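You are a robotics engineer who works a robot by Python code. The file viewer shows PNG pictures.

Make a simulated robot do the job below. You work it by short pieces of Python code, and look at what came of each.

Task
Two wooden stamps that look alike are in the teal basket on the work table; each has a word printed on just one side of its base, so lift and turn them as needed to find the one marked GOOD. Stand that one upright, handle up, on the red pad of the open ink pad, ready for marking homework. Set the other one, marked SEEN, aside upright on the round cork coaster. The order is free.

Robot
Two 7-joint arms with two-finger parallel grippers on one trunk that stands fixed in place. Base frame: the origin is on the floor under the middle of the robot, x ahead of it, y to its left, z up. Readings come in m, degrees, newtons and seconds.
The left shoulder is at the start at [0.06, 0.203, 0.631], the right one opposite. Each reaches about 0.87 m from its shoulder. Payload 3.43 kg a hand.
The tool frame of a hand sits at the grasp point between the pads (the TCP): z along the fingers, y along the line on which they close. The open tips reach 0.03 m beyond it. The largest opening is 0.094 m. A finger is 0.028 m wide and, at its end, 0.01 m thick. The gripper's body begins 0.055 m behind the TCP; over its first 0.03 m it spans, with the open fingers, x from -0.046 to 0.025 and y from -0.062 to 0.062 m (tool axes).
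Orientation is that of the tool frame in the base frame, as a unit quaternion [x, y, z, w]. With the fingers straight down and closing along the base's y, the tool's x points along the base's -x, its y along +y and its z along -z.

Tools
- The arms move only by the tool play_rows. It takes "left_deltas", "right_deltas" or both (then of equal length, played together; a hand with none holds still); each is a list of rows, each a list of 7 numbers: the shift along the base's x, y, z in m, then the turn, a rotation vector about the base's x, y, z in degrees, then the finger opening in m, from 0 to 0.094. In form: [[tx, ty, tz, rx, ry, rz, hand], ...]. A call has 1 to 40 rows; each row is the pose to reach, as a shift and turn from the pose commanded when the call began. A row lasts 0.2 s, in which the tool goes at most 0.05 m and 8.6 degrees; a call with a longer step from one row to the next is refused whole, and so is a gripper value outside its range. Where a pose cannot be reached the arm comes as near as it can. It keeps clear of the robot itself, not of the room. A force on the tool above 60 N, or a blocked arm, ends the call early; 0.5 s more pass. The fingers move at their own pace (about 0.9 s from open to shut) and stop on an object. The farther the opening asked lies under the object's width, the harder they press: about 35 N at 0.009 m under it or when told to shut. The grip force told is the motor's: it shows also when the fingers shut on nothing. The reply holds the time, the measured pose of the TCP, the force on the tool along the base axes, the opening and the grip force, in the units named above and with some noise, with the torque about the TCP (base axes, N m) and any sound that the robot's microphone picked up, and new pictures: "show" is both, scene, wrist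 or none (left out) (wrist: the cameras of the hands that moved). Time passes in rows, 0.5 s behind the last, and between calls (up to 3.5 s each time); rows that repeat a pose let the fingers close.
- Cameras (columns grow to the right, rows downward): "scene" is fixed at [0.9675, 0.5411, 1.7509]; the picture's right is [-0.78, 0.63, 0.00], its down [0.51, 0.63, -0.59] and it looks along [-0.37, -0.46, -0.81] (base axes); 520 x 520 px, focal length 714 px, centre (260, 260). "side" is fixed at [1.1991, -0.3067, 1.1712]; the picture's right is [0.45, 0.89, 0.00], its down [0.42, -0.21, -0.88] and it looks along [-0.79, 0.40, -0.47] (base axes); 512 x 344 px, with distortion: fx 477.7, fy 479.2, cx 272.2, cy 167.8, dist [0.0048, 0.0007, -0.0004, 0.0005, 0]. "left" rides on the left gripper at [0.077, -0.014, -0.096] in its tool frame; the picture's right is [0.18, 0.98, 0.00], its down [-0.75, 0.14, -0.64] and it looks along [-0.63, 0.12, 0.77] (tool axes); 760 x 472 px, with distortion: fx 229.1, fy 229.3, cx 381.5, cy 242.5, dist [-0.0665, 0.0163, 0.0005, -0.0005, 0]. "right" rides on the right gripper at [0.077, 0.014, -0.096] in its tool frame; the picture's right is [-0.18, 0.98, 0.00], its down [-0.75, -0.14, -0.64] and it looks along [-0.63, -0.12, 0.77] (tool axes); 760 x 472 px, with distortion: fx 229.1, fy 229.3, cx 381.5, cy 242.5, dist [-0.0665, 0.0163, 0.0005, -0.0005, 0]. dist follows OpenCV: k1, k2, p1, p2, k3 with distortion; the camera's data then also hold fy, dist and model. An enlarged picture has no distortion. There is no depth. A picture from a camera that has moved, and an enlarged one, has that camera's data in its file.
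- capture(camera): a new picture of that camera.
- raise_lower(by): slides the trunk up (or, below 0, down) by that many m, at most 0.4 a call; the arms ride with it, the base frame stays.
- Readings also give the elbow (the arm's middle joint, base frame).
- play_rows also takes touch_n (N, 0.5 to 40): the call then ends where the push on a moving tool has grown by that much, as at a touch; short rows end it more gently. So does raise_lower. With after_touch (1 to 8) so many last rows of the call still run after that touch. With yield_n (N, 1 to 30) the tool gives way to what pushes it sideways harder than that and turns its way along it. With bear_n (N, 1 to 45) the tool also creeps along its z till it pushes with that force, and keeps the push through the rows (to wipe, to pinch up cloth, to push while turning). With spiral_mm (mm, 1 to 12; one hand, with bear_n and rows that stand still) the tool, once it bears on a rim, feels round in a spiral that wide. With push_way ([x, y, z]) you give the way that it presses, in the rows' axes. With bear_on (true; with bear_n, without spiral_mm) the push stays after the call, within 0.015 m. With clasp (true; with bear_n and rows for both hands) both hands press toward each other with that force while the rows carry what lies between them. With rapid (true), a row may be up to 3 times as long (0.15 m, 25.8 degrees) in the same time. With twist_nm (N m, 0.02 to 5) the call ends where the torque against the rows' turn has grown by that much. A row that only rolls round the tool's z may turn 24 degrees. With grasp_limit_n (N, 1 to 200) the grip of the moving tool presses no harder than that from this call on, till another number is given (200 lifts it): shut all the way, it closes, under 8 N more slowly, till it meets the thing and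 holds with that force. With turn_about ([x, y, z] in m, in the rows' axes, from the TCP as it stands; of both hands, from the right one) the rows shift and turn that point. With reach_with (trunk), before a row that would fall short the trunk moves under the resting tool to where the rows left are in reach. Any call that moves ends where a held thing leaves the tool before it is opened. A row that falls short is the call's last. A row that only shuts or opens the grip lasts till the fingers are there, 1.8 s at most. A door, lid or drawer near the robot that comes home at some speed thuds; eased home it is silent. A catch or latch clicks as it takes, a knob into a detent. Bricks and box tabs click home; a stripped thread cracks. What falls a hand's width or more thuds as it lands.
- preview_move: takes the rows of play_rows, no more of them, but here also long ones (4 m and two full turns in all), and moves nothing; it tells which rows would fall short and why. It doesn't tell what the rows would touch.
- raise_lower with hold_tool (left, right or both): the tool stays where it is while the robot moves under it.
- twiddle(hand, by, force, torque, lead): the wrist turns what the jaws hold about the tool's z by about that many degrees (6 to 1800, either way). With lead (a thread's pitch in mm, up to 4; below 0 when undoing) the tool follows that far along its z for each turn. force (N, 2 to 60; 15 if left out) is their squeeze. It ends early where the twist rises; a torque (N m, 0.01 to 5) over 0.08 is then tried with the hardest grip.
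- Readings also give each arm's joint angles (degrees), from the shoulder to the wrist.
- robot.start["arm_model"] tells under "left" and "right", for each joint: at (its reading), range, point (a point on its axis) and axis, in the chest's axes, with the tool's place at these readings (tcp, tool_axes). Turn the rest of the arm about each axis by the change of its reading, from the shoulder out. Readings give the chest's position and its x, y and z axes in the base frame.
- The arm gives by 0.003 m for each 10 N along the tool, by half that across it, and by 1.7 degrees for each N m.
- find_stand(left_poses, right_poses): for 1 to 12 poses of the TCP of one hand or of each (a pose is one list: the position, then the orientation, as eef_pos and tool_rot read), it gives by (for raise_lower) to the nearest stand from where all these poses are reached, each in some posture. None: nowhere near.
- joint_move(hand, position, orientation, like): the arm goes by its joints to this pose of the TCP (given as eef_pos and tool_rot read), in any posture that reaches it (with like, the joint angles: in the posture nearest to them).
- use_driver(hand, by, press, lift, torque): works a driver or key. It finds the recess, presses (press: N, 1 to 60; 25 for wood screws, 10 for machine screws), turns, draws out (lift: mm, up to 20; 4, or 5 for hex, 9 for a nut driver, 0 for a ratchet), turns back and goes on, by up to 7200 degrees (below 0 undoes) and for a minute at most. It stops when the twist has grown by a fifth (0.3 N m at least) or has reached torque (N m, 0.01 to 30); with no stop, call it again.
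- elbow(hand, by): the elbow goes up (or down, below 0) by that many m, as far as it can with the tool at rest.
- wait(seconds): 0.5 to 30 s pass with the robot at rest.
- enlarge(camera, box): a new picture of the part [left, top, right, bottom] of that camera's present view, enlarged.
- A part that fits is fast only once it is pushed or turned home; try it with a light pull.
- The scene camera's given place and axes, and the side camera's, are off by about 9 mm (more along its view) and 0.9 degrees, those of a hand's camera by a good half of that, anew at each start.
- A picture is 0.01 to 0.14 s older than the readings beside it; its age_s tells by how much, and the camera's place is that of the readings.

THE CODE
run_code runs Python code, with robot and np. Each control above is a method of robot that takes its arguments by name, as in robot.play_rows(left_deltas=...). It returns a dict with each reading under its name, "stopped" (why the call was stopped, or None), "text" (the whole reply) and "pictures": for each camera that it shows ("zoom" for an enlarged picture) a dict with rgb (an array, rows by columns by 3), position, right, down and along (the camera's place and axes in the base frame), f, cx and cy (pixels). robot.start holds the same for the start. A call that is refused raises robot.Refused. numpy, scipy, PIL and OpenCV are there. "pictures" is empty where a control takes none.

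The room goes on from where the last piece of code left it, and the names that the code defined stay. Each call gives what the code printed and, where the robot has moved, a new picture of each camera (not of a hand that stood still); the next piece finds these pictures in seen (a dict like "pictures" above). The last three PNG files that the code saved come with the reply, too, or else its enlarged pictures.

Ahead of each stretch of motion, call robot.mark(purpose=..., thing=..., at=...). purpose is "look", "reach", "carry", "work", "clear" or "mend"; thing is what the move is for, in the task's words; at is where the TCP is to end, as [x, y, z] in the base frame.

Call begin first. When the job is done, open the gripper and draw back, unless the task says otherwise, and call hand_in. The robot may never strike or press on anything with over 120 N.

Request:
begin()

```text
The code runs in /workdir/runs/start0.
clock: 0.0
left_eef_pos: [0.3902, 0.226, 0.8841]
left_tool_rot: [0.0, 1.0, 0.0, 0.0]
left_contact_force: [0.8, -0.4, -0.5]
left_torque: [-0.01, 0.02, -0.03]
left_gripper_width: 0.0938
left_grasp_force: 0.1
left_joint angles: [-14.5, 2.7, 8.5, 75.8, -19.9, 108.5, 17.8]
left_elbow: [0.11, 0.3032, 0.957]
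right_eef_pos: [0.3665, -0.1079, 0.8847]
right_tool_rot: [0.0, 1.0, 0.0, -0.001]
right_contact_force: [-0.8, 0.3, 0.0]
right_torque: [0.04, -0.02, 0.01]
right_gripper_width: 0.094
right_grasp_force: 0.1
right_joint angles: [-17.6, 7.9, 25.0, 77.8, -18.9, 108.1, 38.9]
right_elbow: [0.1304, -0.2822, 0.9589]
trunk travel left (down, up): [-0.186, 0.064]
chest position: [0.0017, -0.0005, 0.6304]
chest axes: [[1.0, 0.0004, -0.0017], [-0.0004, 1.0, -0.0003], [0.0017, 0.0003, 1.0]]
at 0 s; pictures: scene, right, left, side
```

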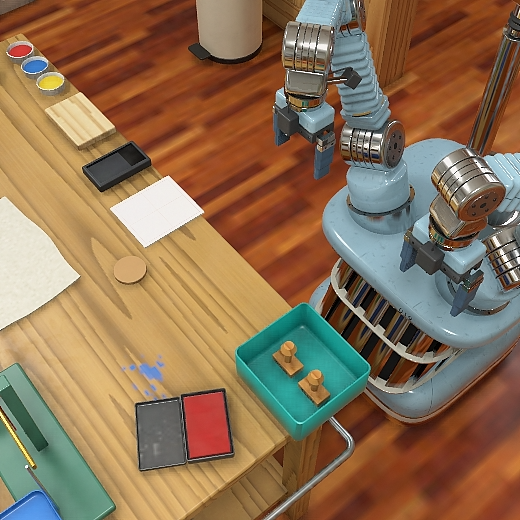

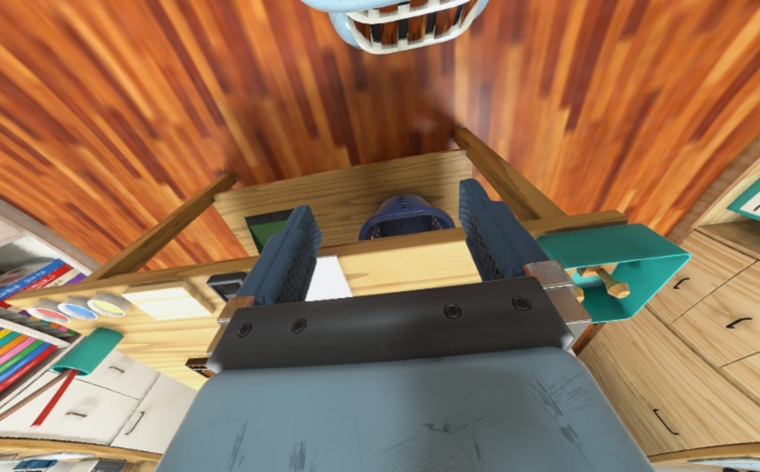

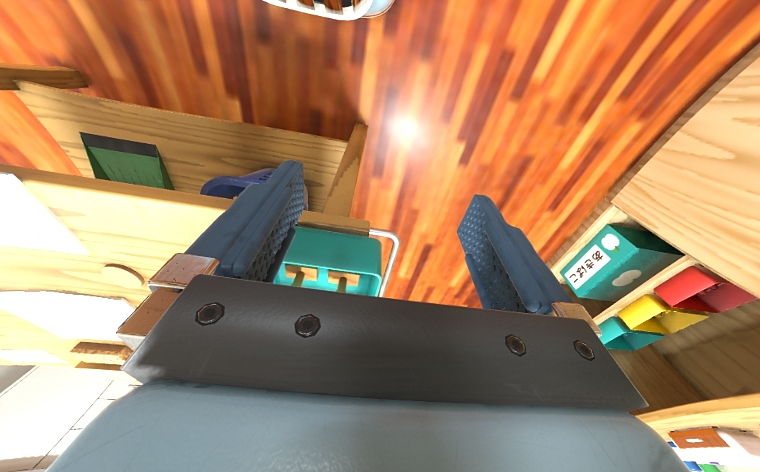

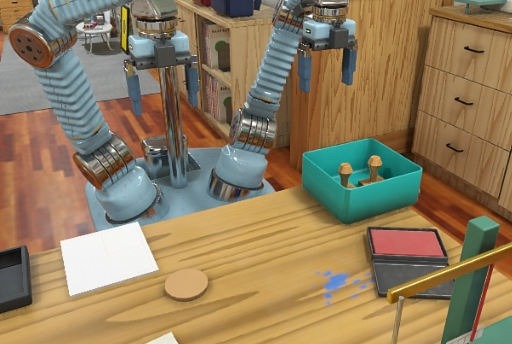

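```python
from PIL import Image
import cv2
print(robot.start.keys())
for k,p in robot.start['pictures'].items():
    print(k,{a:(b if a!='rgb' else b.shape) for a,b in p.items()})
print(robot.start['arm_model'])
z1=robot.enlarge(camera='scene',box=[230,295,380,445])
z2=robot.enlarge(camera='side',box=[295,120,430,230])
z3=robot.enlarge(camera='left',box=[265,215,395,305])
for z in (z1,z2,z3):
    print({a:(b if a!='rgb' else b.shape) for a,b in z['pictures']['zoom'].items()})
```

```text
dict_keys(['stopped', 'text', 'clock', 'left_eef_pos', 'left_tool_rot', 'left_contact_force', 'left_torque', 'left_gripper_width', 'left_grasp_force', 'left_joint angles', 'left_elbow', 'right_eef_pos', 'right_tool_rot', 'right_contact_force', 'right_torque', 'right_gripper_width', 'right_grasp_force', 'right_joint angles', 'right_elbow', 'trunk travel left (down, up)', 'chest position', 'chest axes', 'pictures', 'arm_model'])
scene {'position': array([0.9675, 0.5411, 1.7509]), 'right': array([-0.7801,  0.6257,  0.    ]), 'down': array([ 0.5057,  0.6304, -0.589 ]), 'along': array([-0.3685, -0.4594, -0.8081]), 'f': 714.3, 'cx': 260.0, 'cy': 260.0, 'age_s': 0.086, 'rgb': (520, 520, 3)}
right {'position': array([ 0.2895, -0.0919,  0.9804]), 'right': array([1.818e-01, 9.833e-01, 9.000e-04]), 'down': array([ 0.7532, -0.1399,  0.6427]), 'along': array([ 0.6321, -0.1162, -0.7662]), 'f': 229.1, 'cx': 381.5, 'cy': 242.5, 'fy': 229.3, 'dist': array([-0.0665,  0.0163,  0.0005, -0.0005,  0.    ]), 'model': 'radial', 'age_s': 0.101, 'rgb': (472, 760, 3)}
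left {'position': array([0.3128, 0.2111, 0.9794]), 'right': array([-1.847e-01,  9.828e-01,  2.000e-04]), 'down': array([0.7535, 0.1415, 0.6421]), 'along': array([ 0.6309,  0.1186, -0.7666]), 'f': 229.1, 'cx': 381.5, 'cy': 242.5, 'fy': 229.3, 'dist': array([-0.0665,  0.0163,  0.0005, -0.0005,  0.    ]), 'model': 'radial', 'age_s': 0.086, 'rgb': (472, 760, 3)}
side {'position': array([ 1.1991, -0.3067,  1.1712]), 'right': array([0.4488, 0.8936, 0.    ]), 'down': array([ 0.4189, -0.2104, -0.8833]), 'along': array([-0.7894,  0.3964, -0.4688]), 'f': 477.7, 'cx': 272.2, 'cy': 167.8, 'fy': 479.2, 'dist': array([ 0.0048,  0.0007, -0.0004,  0.0005,  0.    ]), 'model': 'radial', 'age_s': 0.11, 'rgb': (344, 512, 3)}
{'left': {'at': [-14.47, 2.73, 8.51, 75.77, -19.89, 108.53, 17.79], 'range': [[-129.0, 129.0], [-84.0, 118.0], [-147.0, 147.0], [2.0, 147.0], [-164.0, 164.0], [-115.0, 115.0], [-172.0, 172.0]], 'point': [[0.0592, 0.1472, -0.1509], [0.0589, 0.2026, 0.0012], [0.0635, 0.2367, 0.0983], [0.1078, 0.3023, 0.328], [0.1926, 0.2881, 0.393], [0.3869, 0.2257, 0.4619], [0.3871, 0.2258, 0.3919]], 'axis': [[-0.0016, 0.3426, 0.9395], [0.2504, 0.9097, -0.3314], [-0.0445, -0.3311, -0.9426], [0.3908, 0.8625, -0.3214], [-0.9022, 0.2895, -0.3199], [0.3052, 0.9523, 0.001], [-0.0024, -0.0003, 1.0]], 'slides': [False, False, False, False, False, False, False], 'tcp': [0.3874, 0.2258, 0.2569], 'tool_axes': [[-1.0, -0.0003, -0.0024], [-0.0003, 1.0, 0.0003], [0.0024, 0.0003, -1.0]]}, 'right': {'at': [-17.61, 7.89, 25.0, 77.76, -18.87, 108.14, 38.92], 'range': [[-129.0, 129.0], [-84.0, 118.0], [-147.0, 147.0], [2.0, 147.0], [-164.0, 164.0], [-115.0, 115.0], [-172.0, 172.0]], 'point': [[0.0592, -0.1474, -0.1509], [0.0589, -0.203, 0.0011], [0.0722, -0.234, 0.0984], [0.1299, -0.2816, 0.3296], [0.2037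, -0.237, 0.3942], [0.3628, -0.1084, 0.4617], [0.363, -0.1084, 0.3917]], 'axis': [[0.0016, 0.3432, -0.9393], [-0.303, 0.8953, 0.3266], [0.1292, -0.3009, 0.9449], [-0.6737, 0.6726, 0.3063], [0.7385, 0.597, 0.3134], [-0.6285, 0.7779, -0.0008], [0.0022, 0.0008, -1.0]], 'slides': [False, False, False, False, False, False, False], 'tcp': [0.3633, -0.1083, 0.2567], 'tool_axes': [[-1.0, -0.0003, -0.0022], [-0.0003, 1.0, 0.0008], [0.0022, 0.0008, -1.0]]}}
{'position': array([0.9675, 0.5411, 1.7509]), 'right': array([-0.7801,  0.6257,  0.    ]), 'down': array([ 0.5057,  0.6304, -0.589 ]), 'along': array([-0.3685, -0.4594, -0.8081]), 'f': 2476.4, 'cx': 104.0, 'cy': -121.3, 'age_s': 0.086, 'rgb': (520, 520, 3)}
{'position': array([ 1.1991, -0.3067,  1.1712]), 'right': array([0.4488, 0.8936, 0.    ]), 'down': array([ 0.4189, -0.2104, -0.8833]), 'along': array([-0.7894,  0.3964, -0.4688]), 'f': 1506.1, 'cx': -28.6, 'cy': 150.1, 'age_s': 0.11, 'rgb': (346, 512, 3)}
{'position': array([0.3128, 0.2111, 0.9794]), 'right': array([-1.847e-01,  9.828e-01,  2.000e-04]), 'down': array([0.7535, 0.1415, 0.6421]), 'along': array([ 0.6309,  0.1186, -0.7666]), 'f': 1181.2, 'cx': 651.2, 'cy': 144.2, 'age_s': 0.086, 'rgb': (473, 760, 3)}
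at 0 s; pictures: 002_zoom.png, 003_zoom.png, 004_zoom.png
```

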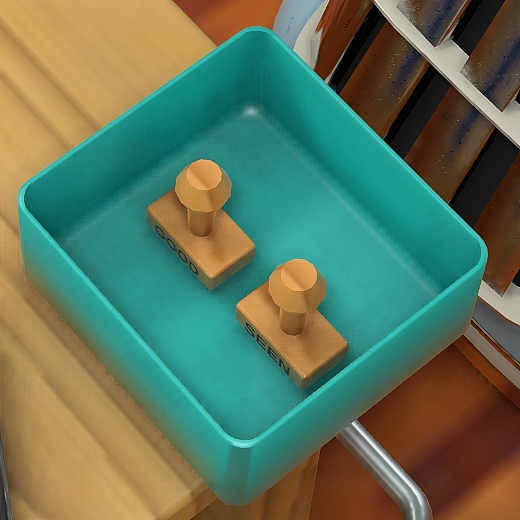

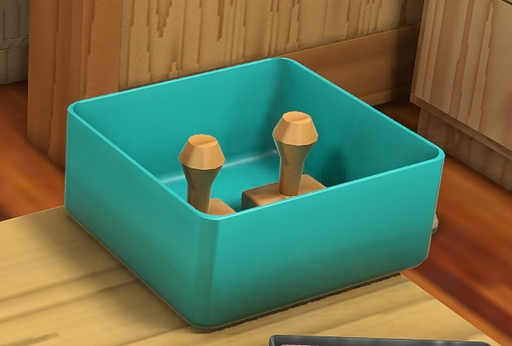

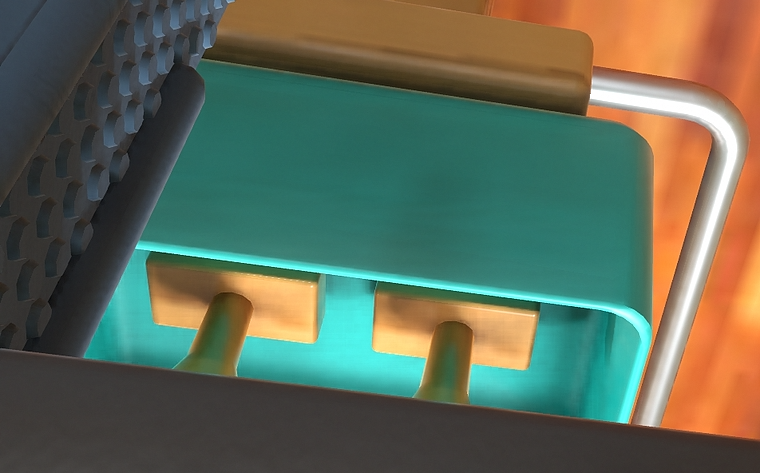

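```python
Z={}
Z['scene_b']=z1['pictures']['zoom'];Z['side_b']=z2['pictures']['zoom'];Z['left_b']=z3['pictures']['zoom']
def zoom(name,cam,box):
    r=robot.enlarge(camera=cam,box=box); Z[name]=r['pictures']['zoom']; return Z[name]
zoom('scene_s','scene',[265,330,345,410])
zoom('side_s','side',[325,143,400,193])
zoom('right_b','right',[540,220,700,330])
```

```text
at 0 s; pictures: 005_zoom.png, 006_zoom.png, 007_zoom.png
```

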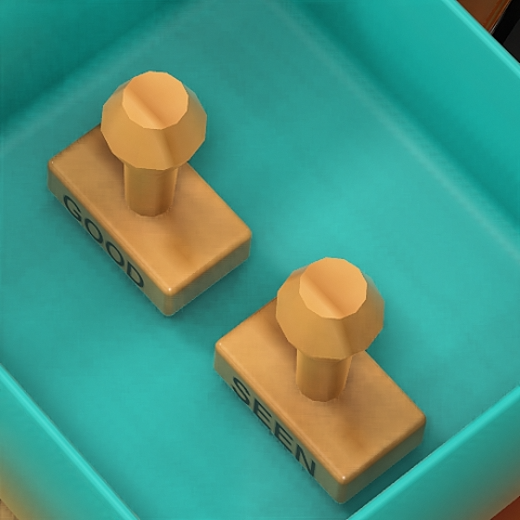

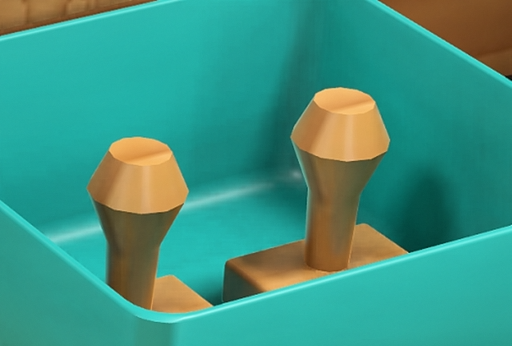

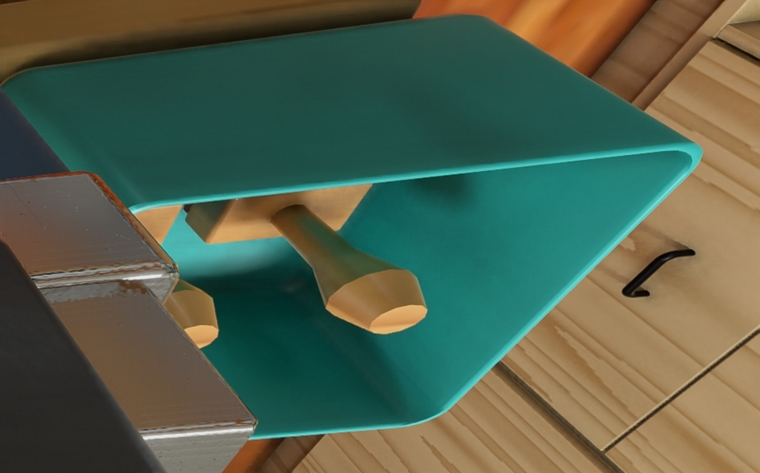

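```python
zoom('scene_p','scene',[125,370,245,490])
zoom('side_p','side',[350,215,475,305])
```

```text
at 0 s; pictures: 008_zoom.png, 009_zoom.png
```

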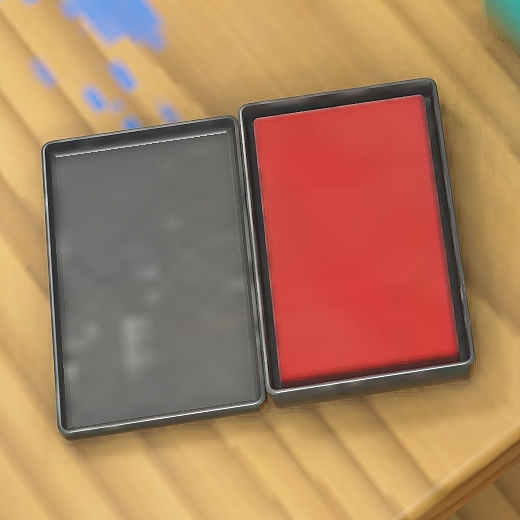

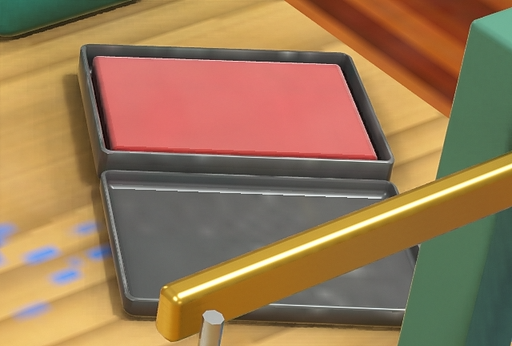

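```python
zoom('scene_c','scene',[90,230,170,310])
zoom('side_c','side',[145,255,230,312])
zoom('left_c','left',[70,240,180,310])
```

```text
at 0 s; pictures: 010_zoom.png, 011_zoom.png, 012_zoom.png
```

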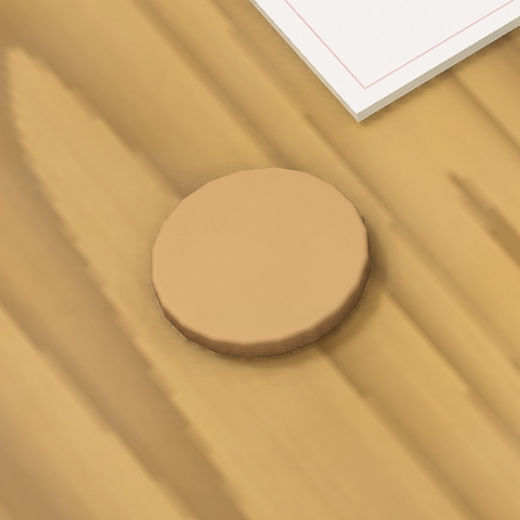

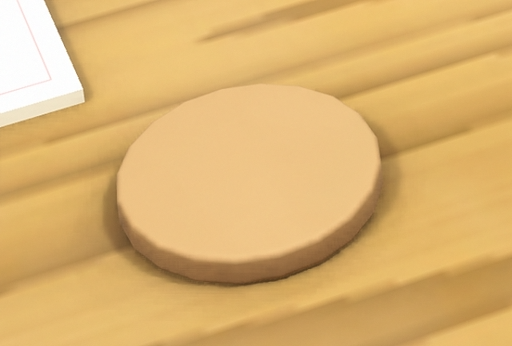

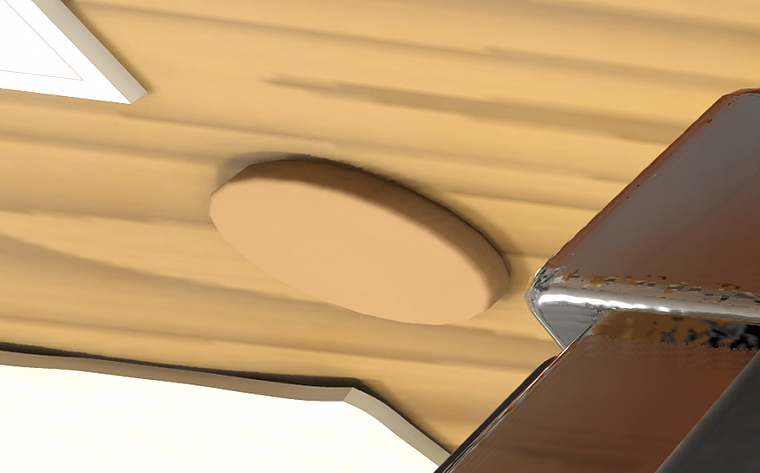

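```python
np.set_printoptions(precision=4,suppress=True)
def ray(p,u,v):
    if 'dist' in p:
        K=np.array([[p['f'],0,p['cx']],[0,p['fy'],p['cy']],[0,0,1]])
        x,y=cv2.undistortPoints(np.array([[[u,v]]],float),K,np.array(p['dist']))[0,0]
    else:
        x=(u-p['cx'])/p['f'];y=(v-p['cy'])/p['f']
    d=np.array(p['along'])+x*np.array(p['right'])+y*np.array(p['down'])
    return np.array(p['position']),d/np.linalg.norm(d)
def tri(*obs):
    A=np.zeros((3,3));b=np.zeros(3);R=[]
    for n,u,v in obs:
        o,d=ray(Z[n],u,v);M=np.eye(3)-np.outer(d,d);A+=M;b+=M@o;R.append((o,M))
    X=np.linalg.solve(A,b)
    return X,np.array([np.linalg.norm(M@(X-o)) for o,M in R])
def onz(n,u,v,z):
    o,d=ray(Z[n],u,v);return o+d*(z-o[2])/d[2]
for k in ['scene','side','left','right']: Z[k+'0']=robot.start['pictures'][k]
OBS={
'Gtop':[('scene_s',155.5,100),('side_s',139.5,150.5),('right_b',200,335)],
'Stop':[('scene_s',333,288),('side_s',344,100),('right_b',398,318)],
'coaster':[('scene_c',260,255),('side_c',249,174),('left_c',350,250)],
'paper_c_top':[('scene_c',357,114),('side_c',83,89),('left_c',130,103)],
'pad1':[('scene_p',254,118),('side_p',110,150)],
'pad2':[('scene_p',424,96),('side_p',94,57)],
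'pad3':[('scene_p',460,357),('side_p',339,65)],
'pad4':[('scene_p',281,381),('side_p',377,157)],
'rimA':[('scene_b',22,192),('side_b',212,217),('right_b',240,440)][:2],
'rimB':[('scene_b',256,28),('side_b',70,108),('right_b',135,208)][:2],
'rimC':[('scene_b',486,252),('side_b',281,59),('right_b',700,152),('left_b',641,315)],
'rimD':[('scene_b',240,445),('side_b',442,154),('right_b',435,418)],
'S_base_fl':[('scene_s',217,345),('side_s',226,263),('left_b',374,350),('right_b',207,242)],
'S_base_br':[('scene_s',425,418),('side_s',364,224),('left_b',538,309)],
'S_base_fr':[('scene_s',341,481),('left_b',528,369)],
'G_base_fr':[('scene_s',169,292),('left_b',315,343)],
'G_base_br':[('scene_s',251,235),('left_b',320,281),('side_s',171,276)],
'G_base_fl':[('scene_s',50,162),('left_b',154,323)],
}
for k,o in OBS.items(): print(k,*tri(*o), tri(*o[:2])[0])
```

```text
Gtop [0.5975 0.1424 0.7882] [0.0059 0.0047 0.0055] [0.5913 0.144  0.7808]
Stop [0.5987 0.2054 0.7887] [0.0068 0.0041 0.0061] [0.5918 0.2083 0.7815]
coaster [ 0.6873 -0.1831  0.7194] [0.0079 0.002  0.0085] [ 0.6852 -0.1812  0.712 ]
paper_c_top [ 0.6388 -0.2087  0.7174] [0.0081 0.0019 0.0082] [ 0.6367 -0.2072  0.7103]
pad1 [0.7568 0.0877 0.721 ] [0.0007 0.0007] [0.7568 0.0877 0.721 ]
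pad2 [0.7039 0.1195 0.7216] [0.0006 0.0006] [0.7039 0.1195 0.7216]
pad3 [0.7541 0.2062 0.7223] [0.0003 0.0003] [0.7541 0.2062 0.7223]
pad4 [0.8073 0.175  0.7231] [0.0004 0.0004] [0.8073 0.175  0.7231]
rimA [0.6611 0.1009 0.7803] [0.0001 0.0001] [0.6611 0.1009 0.7803]
rimB [0.522  0.0991 0.7801] [0.0016 0.0016] [0.522  0.0991 0.7801]
rimC [0.5276 0.2484 0.7873] [0.006  0.0044 0.0077 0.0023] [0.5205 0.2509 0.7805]
rimD [0.6688 0.2493 0.7889] [0.006  0.0047 0.0059] [0.6631 0.252  0.7813]
S_base_fl [0.6049 0.178  0.7435] [0.0116 0.0117 0.0019 0.0076] [0.5976 0.1802 0.7355]
S_base_br [0.5815 0.2292 0.7353] [0.0035 0.0014 0.003 ] [0.5786 0.2312 0.732 ]
S_base_fr [0.6082 0.23   0.7384] [0.003 0.003] [0.6082 0.23   0.7384]
G_base_fr [0.6074 0.1653 0.7382] [0.0045 0.0045] [0.6074 0.1653 0.7382]
G_base_br [0.5813 0.165  0.735 ] [0.0044 0.0039 0.0013] [0.5812 0.1658 0.7364]
G_base_fl [0.6066 0.1185 0.7381] [0.0056 0.0056] [0.6066 0.1185 0.7381]
at 0 s; pictures: none, as the robot has not moved
```

```python
zoom('scene_L','scene',[390,225,490,325])
zoom('scene_R','scene',[255,90,355,190])
zoom('side_L','side',[270,15,390,96])
```

```text
at 0 s; pictures: 013_zoom.png, 014_zoom.png, 015_zoom.png
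```

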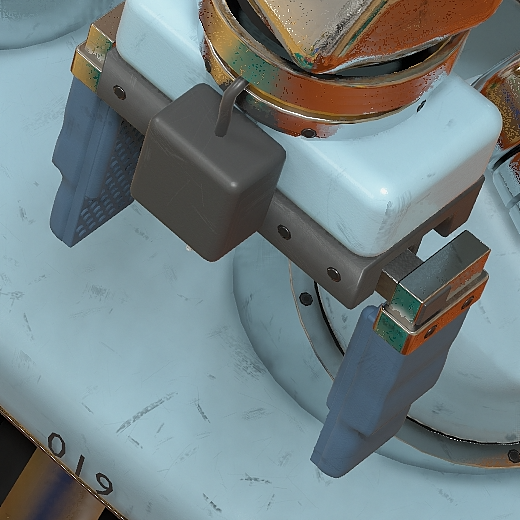

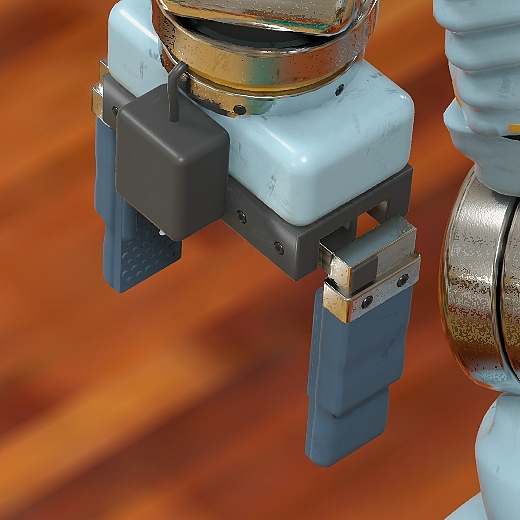

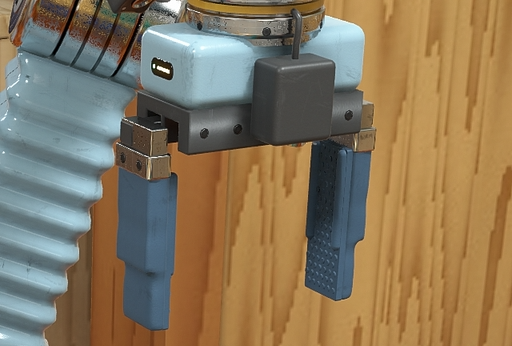

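```python
zoom('side_R','side',[100,40,220,121])
zoom('left_f','left',[220,130,560,341])
zoom('right_f','right',[220,130,560,341])
```

```text
at 0 s; pictures: 016_zoom.png, 017_zoom.png, 018_zoom.png
```

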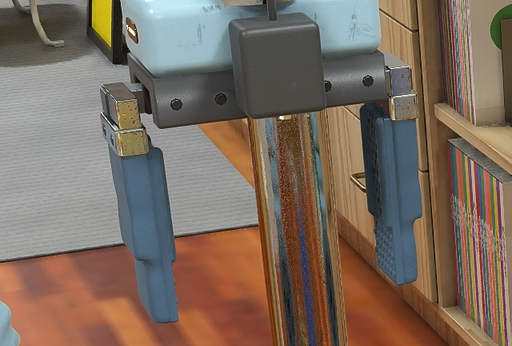

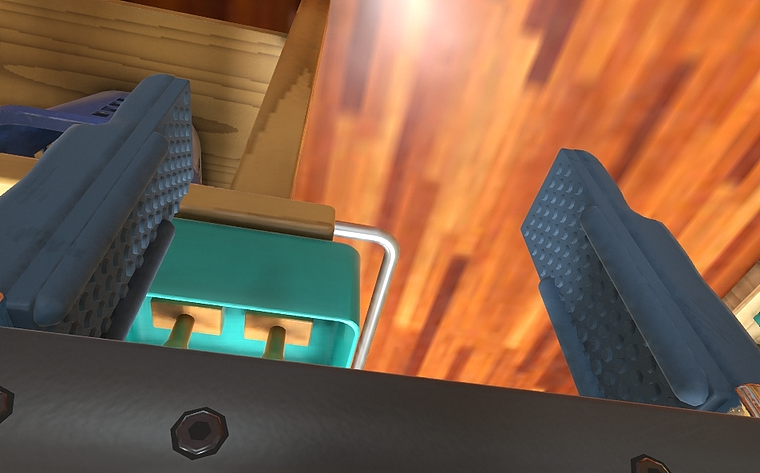

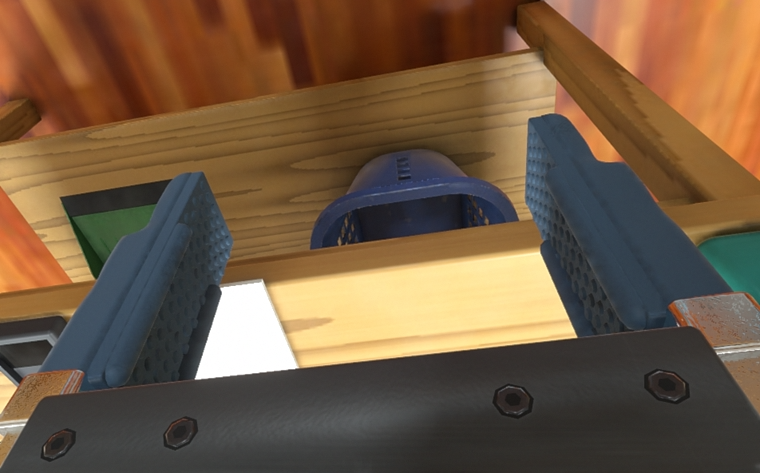

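```python
from scipy.optimize import least_squares
from scipy.spatial.transform import Rotation as Rot
S=robot.start
TP={h:(np.array(S[h+'_eef_pos']),Rot.from_quat(S[h+'_tool_rot']).as_matrix()) for h in('left','right')}
# finger corners: (pic,u,v,hand,sy,outer,sx(base))
FO=[('scene_L',70,247,'left',-1,0,1),('scene_L',331,479,'left',1,1,1),('scene_L',311,461,'left',1,0,1),
('scene_R',121,293,'right',-1,0,1),('scene_R',181,258,'right',-1,0,-1),('scene_R',325,468,'right',1,1,1),('scene_R',385,432,'right',1,1,-1),('scene_R',305,455,'right',1,0,1),
('side_L',150,331,'left',-1,1,1),('side_L',168,328,'left',-1,0,1),('side_L',124,314,'left',-1,1,-1),('side_L',336,301,'left',1,0,1),('side_L',305,286,'left',1,0,-1),('side_L',351,297,'left',1,1,1),
('side_R',155,323,'right',-1,1,1),('side_R',179,321,'right',-1,0,1),('side_R',396,285,'right',1,0,1),('side_R',417,281,'right',1,1,1),('side_R',378,265,'right',1,0,-1),
('left_f',190,80,'left',-1,0,-1),('left_f',193,180,'left',-1,0,1),('left_f',562,149,'left',1,0,-1),('left_f',521,229,'left',1,0,1),
('right_f',203,172,'right',-1,0,-1),('right_f',232,243,'right',-1,0,1),('right_f',529,118,'right',1,0,-1),('right_f',526,200,'right',1,0,1)]
# bolts: (pic,u,v,hand,sy,idx,sx)
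BO=[('scene_L',120,92,'left',-1,1,1),('scene_L',284,232,'left',1,0,1),('scene_L',334,274,'left',1,1,1),
('scene_R',241.5,217,'right',1,0,1),('scene_R',279,248,'right',1,1,1),
('side_L',204,133,'left',-1,1,1),('side_L',237.5,129,'left',-1,0,1),('side_L',349,114,'left',1,1,1),
('side_R',176,104.5,'right',-1,1,1),('side_R',221,98.5,'right',-1,0,1),('side_R',327,86,'right',1,0,1),('side_R',368,81,'right',1,1,1),
('left0',209.5,313.5,'left',-1,1,-1),('left_f',199,433,'left',-1,0,-1),('left0',515.5,344.5,'left',1,0,-1),('left0',584.5,349.5,'left',1,1,-1),
('right_f',58,445,'right',-1,1,-1),('right_f',180,433,'right',-1,0,-1),('right_f',513,400,'right',1,0,-1),('right_f',667,386,'right',1,1,-1)]
CAM=['scene','side','left','right']
def camof(n): return [c for c in CAM if n.startswith(c)][0]
def corr(p,c):
    Rm=np.array([p['right'],p['down'],p['along']]).T
    R2=Rm@Rot.from_rotvec(c[3:]).as_matrix()
    q=dict(p);q['position']=np.array(p['position'])+Rm@c[:3];q['right'],q['down'],q['along']=R2.T
    return q
def proj(p,X):
    d=np.array(X)-p['position'];x=d@p['right']/(d@p['along']);y=d@p['down']/(d@p['along'])
    if 'dist' in p:
        k1,k2,p1,p2,k3=p['dist'];r2=x*x+y*y;s=1+k1*r2+k2*r2*r2
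        x,y=x*s+2*p1*x*y+p2*(r2+2*x*x),y*s+p1*(r2+2*y*y)+2*p2*x*y
        return np.array([p['f']*x+p['cx'],p['fy']*y+p['cy']])
    return np.array([p['f']*x+p['cx'],p['f']*y+p['cy']])
OB=dict(OBS)
OB['Gtop']=OBS['Gtop'][:2]
OB['S_base_fl']=[OBS['S_base_fl'][i] for i in (0,2,3)]
OB['S_base_bl']=[('side_s',226,262),('left_b',376,292)]
names=list(OB)
def res(x):
    C={c:x[6*i:6*i+6] for i,c in enumerate(CAM)}
    g=x[24:32];P=x[32:].reshape(-1,3);r=[]
    for c in CAM:
        s=1 if c in('scene','side') else .55
        r+=list(C[c][:3]/(np.array([.005,.005,.008])*s))+list(C[c][3:]/(np.radians(.55)*s))
    r+=list((g[:4]-[.0135,.047,.056,.03])/[.001,.0007,.001,.001])
    cache={}
    def cp(n):
        if n not in cache: cache[n]=corr(Z[n],C[camof(n)])
        return cache[n]
    def e(n,u,v,X,sig):
        p=cp(n);dist=(X-p['position'])@p['along']
        return list((proj(p,X)-[u,v])/np.hypot(sig*p['f']/dist,.7))
    for n,u,v,h,sy,o,sx in FO:
        X=TP[h][0]+TP[h][1]@[-sx*g[0],sy*g[1+o],g[3]];r+=e(n,u,v,X,.0007)
    for n,u,v,h,sy,o,sx in BO:
        X=TP[h][0]+TP[h][1]@[-sx*g[4],sy*g[5+o],g[7]];r+=e(n,u,v,X,.0004)
    for k,X in zip(names,P):
        for n,u,v in OB[k]: r+=e(n,u,v,X,.0015 if k.startswith('rim') else .0006)
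    return np.array(r)
x0=np.r_[np.zeros(24),.0135,.047,.056,.03,.024,.026,.046,-.064,np.concatenate([tri(*OB[k])[0] for k in names])]
sol=least_squares(res,x0,loss='soft_l1',x_scale=.001)
x=sol.x;print(np.sqrt(np.mean(sol.fun**2)),np.abs(sol.fun).max())
CC={c:x[6*i:6*i+6] for i,c in enumerate(CAM)}
for c in CAM: print(c,CC[c][:3],np.degrees(CC[c][3:]))
print(x[24:32])
cov=np.linalg.inv(sol.jac.T@sol.jac);sd=np.sqrt(np.diag(cov))[32:].reshape(-1,3)
PT=dict(zip(names,x[32:].reshape(-1,3)))
for (k,X),s in zip(PT.items(),sd): print(k,X,s)
```

```text
0.5285348317120501 3.437898991283912
scene [-0.0075 -0.0011 -0.0098] [ 0.2354 -0.1309  0.0716]
side [ 0.0025  0.     -0.0012] [ 0.0877 -0.0969 -0.0646]
left [-0.0025  0.0027  0.0151] [-0.5094 -0.2958 -0.3054]
right [-0.0037  0.0008 -0.0025] [ 0.4991 -0.0952 -0.4534]
[ 0.0136  0.0479  0.0568  0.0303  0.0242  0.0217  0.0394 -0.0634]
Gtop [0.5998 0.138  0.7886] [0.0009 0.0006 0.0013]
Stop [0.6    0.2019 0.7888] [0.0008 0.0006 0.0012]
coaster [ 0.6958 -0.1846  0.7248] [0.0009 0.0008 0.0014]
paper_c_top [ 0.6477 -0.2099  0.7226] [0.0009 0.0007 0.0014]
pad1 [0.7654 0.0815 0.7309] [0.0011 0.0009 0.0017]
pad2 [0.7126 0.1133 0.7308] [0.001  0.0008 0.0015]
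pad3 [0.7619 0.1995 0.7308] [0.001  0.0008 0.0016]
pad4 [0.8151 0.1683 0.7322] [0.0011 0.0009 0.0018]
rimA [0.6698 0.0949 0.7886] [0.0018 0.0016 0.0024]
rimB [0.5308 0.0934 0.7881] [0.0017 0.0013 0.0021]
rimC [0.5288 0.245  0.7884] [0.0011 0.001  0.0015]
rimD [0.6703 0.2464 0.7888] [0.0014 0.0012 0.0017]
S_base_fl [0.6131 0.1788 0.7401] [0.0009 0.0006 0.0013]
S_base_br [0.5865 0.2249 0.7394] [0.0008 0.0006 0.0012]
S_base_fr [0.6132 0.2249 0.7402] [0.0009 0.0007 0.0014]
G_base_fr [0.613  0.1612 0.7405] [0.0009 0.0006 0.0014]
G_base_br [0.5867 0.1616 0.7392] [0.0008 0.0007 0.0012]
G_base_fl [0.6129 0.115  0.7405] [0.0008 0.0007 0.0014]
S_base_bl [0.5876 0.1783 0.7398] [0.0009 0.0007 0.0012]
at 0 s; pictures: none, as the robot has not moved
```

```python
zoom('scene_cam','scene',[290,40,390,140])
zoom('scene_G','scene',[268,335,313,380])
def cz(n): return corr(Z[n],CC[camof(n)])
def onzc(n,u,v,z):
    o,d=ray(cz(n),u,v);return o+d*(z-o[2])/d[2]
def tric(*obs):
    A=np.zeros((3,3));b=np.zeros(3);R=[]
    for n,u,v in obs:
        o,d=ray(cz(n),u,v);M=np.eye(3)-np.outer(d,d);A+=M;b+=M@o;R.append((o,M))
    X=np.linalg.solve(A,b)
    return X,np.array([np.linalg.norm(M@(X-o)) for o,M in R])
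for uv in [(130,108),(375,137),(365,357),(122,317)]: print('rim',onzc('scene_b',*uv,.7885))
# heights along the stamp's axis / corner
for z in np.arange(.718,.742,.002): print(round(z,3),proj(cz('scene_s'),[.6132,.1614,z]),proj(cz('scene_G'),[.6132,.1614,z]))
for z in np.arange(.760,.790,.004): print(round(z,3),proj(cz('side_s'),[.6,.2019,z]),proj(cz('scene_s'),[.6,.2019,z]))
print('table',tric(('scene_c',359,122),('side_c',84,102),('left_c',146,93)))
def ori(tilt,yaw):
    return Rot.from_euler('z',yaw,degrees=True)*Rot.from_euler('y',-tilt,degrees=True)*Rot.from_quat([0,1,0,0])
def tcp_for(knob,tilt,yaw,d=.012):
    return np.array(knob)-d*ori(tilt,yaw).apply([0,0,1])
PAD=np.mean([PT['pad%d'%i] for i in (1,2,3,4)],0);print(PAD)
for t in (30,35,40,45):
    for yw in (0,-15,-30):
        ps=[list(tcp_for([.5998,.138,.777],t,0))+list(ori(t,0).as_quat()),
            list(tcp_for([.72,.14,.865],t,yw))+list(ori(t,yw).as_quat()),
            list(tcp_for([PAD[0],PAD[1],.83],t,yw))+list(ori(t,yw).as_quat()),
            list(tcp_for([PAD[0],PAD[1],.785],t,yw))+list(ori(t,yw).as_quat())]
        print(t,yw,robot.find_stand(left_poses=[[float(a) for a in p] for p in ps])['text'])
```

```text
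rim [0.6039 0.0903 0.7885]
rim [0.5272 0.1715 0.7885]
rim [0.6035 0.2488 0.7885]
rim [0.6725 0.1694 0.7885]
0.718 [166.4028 335.589 ] [261.2059 538.7954]
0.72 [166.6613 331.9042] [261.6655 532.2446]
0.722 [166.9206 328.209 ] [262.1264 525.6753]
0.724 [167.1806 324.5034] [262.5886 519.0875]
0.726 [167.4413 320.7873] [263.0521 512.4811]
0.728 [167.7027 317.0607] [263.5169 505.8561]
0.73 [167.9649 313.3236] [263.983  499.2123]
0.732 [168.2279 309.5759] [264.4505 492.5496]
0.734 [168.4915 305.8175] [264.9192 485.8681]
0.736 [168.756  302.0485] [265.3893 479.1676]
0.738 [169.0211 298.2687] [265.8608 472.448 ]
0.74 [169.2871 294.4782] [266.3336 465.7093]
0.742 [169.5538 290.6769] [266.8077 458.9513]
0.76 [332.9257 196.8358] [324.8479 344.0488]
0.764 [334.4264 183.5657] [325.8534 336.3726]
0.768 [335.9336 170.2383] [326.8648 328.6512]
0.772 [337.4474 156.853 ] [327.8822 320.8842]
0.776 [338.9678 143.4097] [328.9056 313.0712]
0.78 [340.4947 129.9077] [329.935  305.2118]
0.784 [342.0283 116.3469] [330.9707 297.3055]
0.788 [343.5687 102.7267] [332.0125 289.352 ]
table (array([ 0.6477, -0.21  ,  0.7189]), array([0.0001, 0.0003, 0.0002]))
[0.7637 0.1407 0.7312]
30 0 by: None
30 -15 by: None
30 -30 by: None
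35 0 by: None
35 -15 by: None
35 -30 by: None
40 0 by: None
40 -15 by: None
40 -30 by: None
45 0 by: None
45 -15 by: None
45 -30 by: None
at 0 s; pictures: scene, side, 019_zoom.png, 020_zoom.png
```

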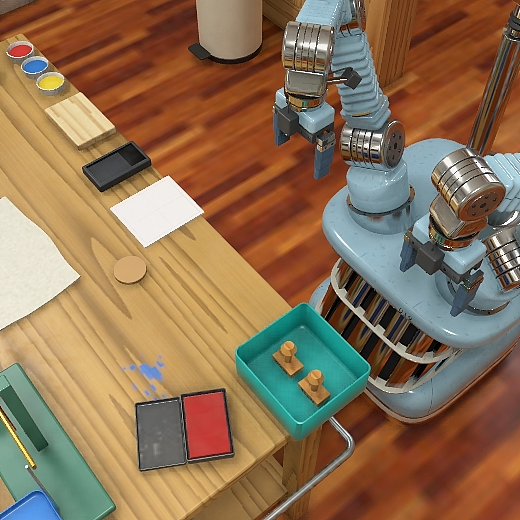

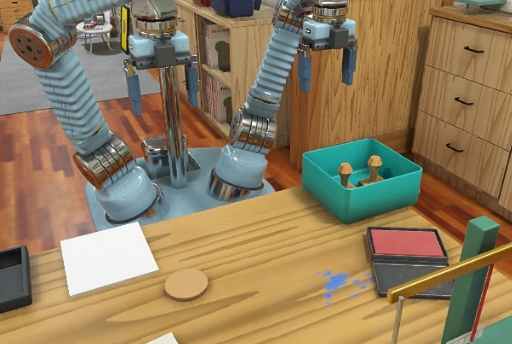

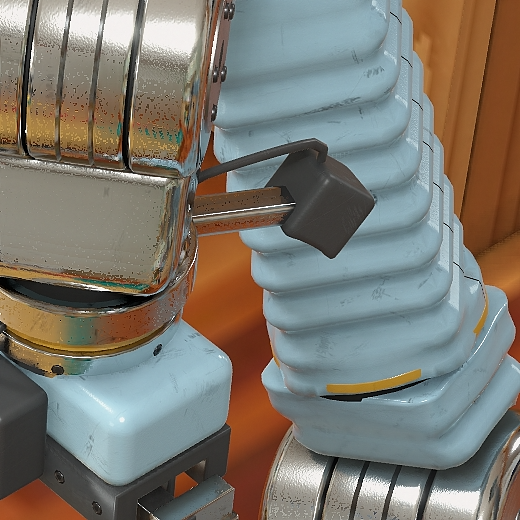

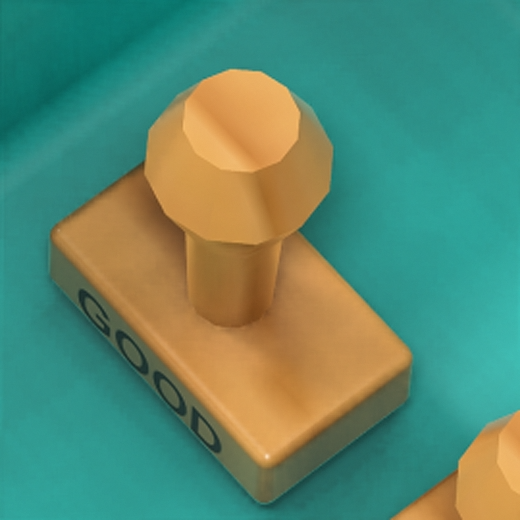

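```python
def pose(k,t,yw,d=.012): return [float(a) for a in list(tcp_for(k,t,yw,d))+list(ori(t,yw).as_quat())]
print(ori(45,0).apply([0,0,1]))
for t in (40,45,50,55,60):
    for yw in (0,-25):
        out=[]
        for k in ([.5998,.138,.777],[.70,.14,.86],[PAD[0],PAD[1],.82],[PAD[0],PAD[1],.786]):
            out.append(robot.find_stand(left_poses=[pose(k,t,yw)])['text'])
        print(t,yw,out)
for t in (30,35,40,45,50):
    for yw in (0,20,35):
        out=[]
        for k in ([.6,.202,.777],[.6,.202,.865],[.696,-.185,.82],[.696,-.185,.78]):
            out.append(robot.find_stand(right_poses=[pose(k,t,yw)])['text'])
        print('R',t,yw,out)
```

```text
[ 0.7071  0.     -0.7071]
40 0 ['by: 0.0', 'by: None', 'by: None', 'by: None']
40 -25 ['by: 0.0', 'by: None', 'by: None', 'by: None']
45 0 ['by: 0.0', 'by: 0.0', 'by: None', 'by: None']
45 -25 ['by: 0.0', 'by: 0.0', 'by: None', 'by: None']
50 0 ['by: 0.0', 'by: 0.0', 'by: None', 'by: 0.0']
50 -25 ['by: 0.0', 'by: 0.0', 'by: None', 'by: 0.0']
55 0 ['by: 0.0', 'by: 0.0', 'by: 0.0', 'by: 0.0']
55 -25 ['by: 0.0', 'by: 0.0', 'by: 0.0', 'by: 0.0']
60 0 ['by: 0.0', 'by: 0.0', 'by: 0.0', 'by: 0.0']
60 -25 ['by: 0.0', 'by: 0.0', 'by: 0.0', 'by: 0.0']
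R 30 0 ['by: None', 'by: None', 'by: None', 'by: 0.0']
R 30 20 ['by: None', 'by: None', 'by: None', 'by: None']
R 30 35 ['by: None', 'by: None', 'by: None', 'by: None']
R 35 0 ['by: None', 'by: None', 'by: 0.0', 'by: 0.0']
R 35 20 ['by: None', 'by: None', 'by: None', 'by: 0.0']
R 35 35 ['by: None', 'by: None', 'by: None', 'by: 0.0']
R 40 0 ['by: None', 'by: None', 'by: 0.0', 'by: 0.0']
R 40 20 ['by: 0.0', 'by: None', 'by: 0.0', 'by: 0.0']
R 40 35 ['by: 0.0', 'by: None', 'by: None', 'by: 0.0']
R 45 0 ['by: None', 'by: None', 'by: 0.0', 'by: 0.0']
R 45 20 ['by: 0.0', 'by: None', 'by: 0.0', 'by: 0.0']
R 45 35 ['by: 0.0', 'by: None', 'by: 0.0', 'by: 0.0']
R 50 0 ['by: None', 'by: None', 'by: 0.0', 'by: 0.0']
R 50 20 ['by: 0.0', 'by: None', 'by: 0.0', 'by: 0.0']
R 50 35 ['by: 0.0', 'by: None', 'by: 0.0', 'by: 0.0']
at 0 s; pictures: scene, side
```

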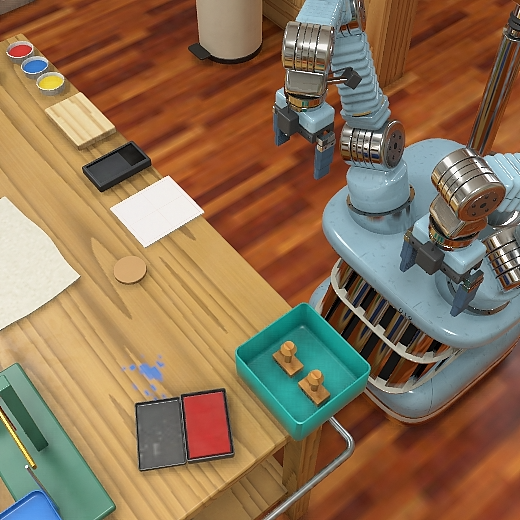

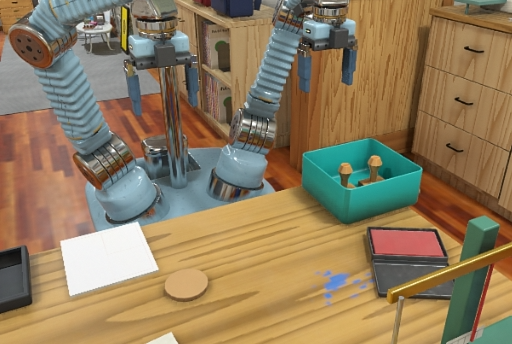

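```python
AM=S['arm_model']
def fk(h,q,dz=0):
    m=AM[h];R=np.eye(3);t=np.zeros(3);pts=[]
    for i in range(7):
        p=np.array(m['point'][i]);a=np.array(m['axis'][i]);a/=np.linalg.norm(a)
        pts.append(R@p+t)
        Ri=Rot.from_rotvec(a*np.radians(q[i]-m['at'][i])).as_matrix()
        t=t+R@(p-Ri@p);R=R@Ri
    Cx=np.array(S['chest axes']).T;c=np.array(S['chest position'])+[0,0,dz-.003]
    return Cx@(R@np.array(m['tcp'])+t)+c, Cx@R@np.array(m['tool_axes']).T,[Cx@p+c for p in pts]
def ik(h,P,Ro,dz=0,q0=None):
    m=AM[h];q0=np.array(m['at'] if q0 is None else q0);lo,hi=np.array(m['range']).T
    def f(q):
        p,R,_=fk(h,q,dz)
        return np.r_[(p-P)*1000,np.degrees((Rot.from_matrix(R)*Ro.inv()).as_rotvec())*3,(q-q0)*.005]
    s=least_squares(f,np.clip(q0,lo+1.1,hi-1.1),bounds=(lo+1,hi-1));return s.x,np.linalg.norm(s.fun[:3]),np.linalg.norm(s.fun[3:6])/3
print(fk('left',AM['left']['at'])[0])
for e in (2,5,10,15,20,30,40):
    q=np.array(AM['left']['at']);q[3]=e;p=fk('left',q)[2];print(e,np.linalg.norm(p[5]-p[1]))
def wd(h,k,t,yw,dz,d=.012):
    w=tcp_for(k,t,yw,d+.205);sh=np.array([.0606,.2021 if h=='left' else -.2035,.6286+dz]);return np.linalg.norm(w-sh)
for dz in (0,.06):
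  for t in (35,40,45,50,55):
    for yw in (0,-25):
        print(dz,t,yw,np.array([wd('left',k,t,yw,dz) for k in ([.5998,.138,.777],[.70,.14,.86],[PAD[0],PAD[1],.82],[PAD[0],PAD[1],.786],[.696,-.185,.78])]),
          np.array([wd('right',k,t,-yw,dz) for k in ([.6,.202,.777],[.6,.202,.865],[.696,-.185,.82],[.696,-.185,.78])]))
```

```text
[0.3894 0.2255 0.8836]
2 0.6611834195941019
5 0.6625683937870652
10 0.6638688548718089
15 0.6639075825474229
20 0.6626845024990188
30 0.6564646840856967
40 0.6452569642207321
0 35 0 [0.5315 0.6606 0.6891 0.6715 0.7206] [0.6656 0.7128 0.6306 0.6081]
0 35 -25 [0.537  0.6669 0.6963 0.6789 0.7024] [0.6426 0.6914 0.6407 0.6186]
0 40 0 [0.5127 0.6418 0.6704 0.6529 0.7047] [0.6507 0.6975 0.6117 0.5892]
0 40 -25 [0.519  0.6491 0.6786 0.6613 0.6838] [0.6242 0.6729 0.6234 0.6013]
0 45 0 [0.494  0.623  0.6518 0.6345 0.6892] [0.636  0.6822 0.5929 0.5706]
0 45 -25 [0.5012 0.6312 0.6611 0.6441 0.6657] [0.6062 0.6544 0.6061 0.5843]
0 50 0 [0.4755 0.6044 0.6337 0.6166 0.6742] [0.6217 0.6671 0.5744 0.5523]
0 50 -25 [0.4836 0.6136 0.6441 0.6273 0.6481] [0.5885 0.6362 0.5892 0.5677]
0 55 0 [0.4574 0.5862 0.6161 0.5994 0.6598] [0.608  0.6523 0.5564 0.5347]
0 55 -25 [0.4664 0.5963 0.6275 0.6111 0.6312] [0.5716 0.6185 0.5727 0.5516]
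0.06 35 0 [0.4969 0.6252 0.659  0.6437 0.6952] [0.6383 0.6797 0.5975 0.5778]
0.06 35 -25 [0.5028 0.6319 0.6665 0.6514 0.6763] [0.6143 0.6572 0.6081 0.5888]
0.06 40 0 [0.4782 0.6064 0.6404 0.6253 0.6798] [0.6239 0.6646 0.5787 0.5591]
0.06 40 -25 [0.485  0.6141 0.649  0.6341 0.6581] [0.5962 0.6388 0.591  0.5719]
0.06 45 0 [0.4598 0.5878 0.6222 0.6073 0.6649] [0.6098 0.6498 0.5601 0.5409]
0.06 45 -25 [0.4675 0.5965 0.6319 0.6173 0.6404] [0.5786 0.6206 0.5741 0.5554]
0.06 50 0 [0.4418 0.5696 0.6045 0.5901 0.6506] [0.5963 0.6352 0.5421 0.5232]
0.06 50 -25 [0.4505 0.5793 0.6154 0.6012 0.6234] [0.5616 0.6027 0.5577 0.5394]
0.06 55 0 [0.4243 0.5518 0.5876 0.5736 0.6371] [0.5835 0.6211 0.5246 0.5063]
0.06 55 -25 [0.434  0.5626 0.5996 0.5859 0.6074] [0.5455 0.5855 0.5419 0.5242]
at 0 s; pictures: none, as the robot has not moved
```

```python
V=np.array([onzc('scene_G',u,v,.7886) for u,v in [(232,69),(265,72),(292,93),(300,123),(287,155),(254,171),(219,168),(193,147),(184,113),(199,85)]])
c=V.mean(0);print(c,np.degrees(np.arctan2(V[:,1]-c[1],V[:,0]-c[0])),np.linalg.norm(V-c,axis=1))
G=np.array([.5998,.138,.7767]);SE=np.array([.600,.2019,.7767]);D=.014
robot.mark(purpose='reach',thing='stamp marked GOOD',at=[float(a) for a in tcp_for(G,45,0,D)])
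last=robot.raise_lower(by=0.06);print(last['text'])
def cur(h): return np.array(last[h+'_eef_pos']),Rot.from_quat(last[h+'_tool_rot'])
def rows(h,ps):
    p0,R0=cur(h)
    return [[float(a) for a in np.r_[np.array(p)-p0,np.degrees((R*R0.inv()).as_rotvec()),w]] for p,R,w in ps]
def kp(k,t,yw,w,d=D): return (tcp_for(k,t,yw,d),ori(t,yw),w)
for yw in (-15,-25):
    pv=[kp(G,45,0,.044,.075),kp(G,45,0,.044),kp(G+[0,0,.088],45,0,0),kp([.70,.14,.865],45,yw/2,0),kp([PAD[0],PAD[1],.81],45,yw,0),kp([PAD[0],PAD[1],.786],45,yw,0)]
    print(robot.preview_move(left_deltas=rows('left',pv))['text'])
```

```text
[0.5998 0.1381 0.7886] [-119.726  -152.4435  172.2619  137.2098   98.2883   61.0198   27.1111
   -6.7816  -46.0284  -81.5197] [0.0079 0.008  0.0079 0.0077 0.008  0.008  0.0081 0.0079 0.0079 0.0078]
clock: 1.4
left_eef_pos: [0.3903, 0.2262, 0.9448]
left_tool_rot: [0.0, 1.0, 0.0, 0.0]
left_contact_force: [-0.1, -0.2, -0.9]
left_torque: [0.01, -0.03, 0.0]
left_gripper_width: 0.0938
left_grasp_force: 0.0
left_joint angles: [-16.1, 2.6, 6.7, 76.0, -19.8, 108.4, 17.7]
left_elbow: [0.1093, 0.3009, 1.0161]
right_eef_pos: [0.3662, -0.108, 0.9443]
right_tool_rot: [0.0, 1.0, 0.0, -0.001]
right_contact_force: [0.1, -0.1, -0.1]
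right_torque: [-0.01, 0.01, -0.01]
right_gripper_width: 0.094
right_grasp_force: 0.1
right_joint angles: [-17.2, 7.9, 25.3, 77.9, -18.9, 108.1, 38.8]
right_elbow: [0.1293, -0.2833, 1.0194]
trunk travel left (down, up): [-0.246, 0.004]
chest position: [0.0014, 0.0014, 0.6898]
chest axes: [[1.0, 0.0, -0.0017], [0.0, 1.0, -0.0003], [0.0017, 0.0003, 1.0]]
every row is in reach
every row is in reach
at 1 s; pictures: scene, right, left, side
```

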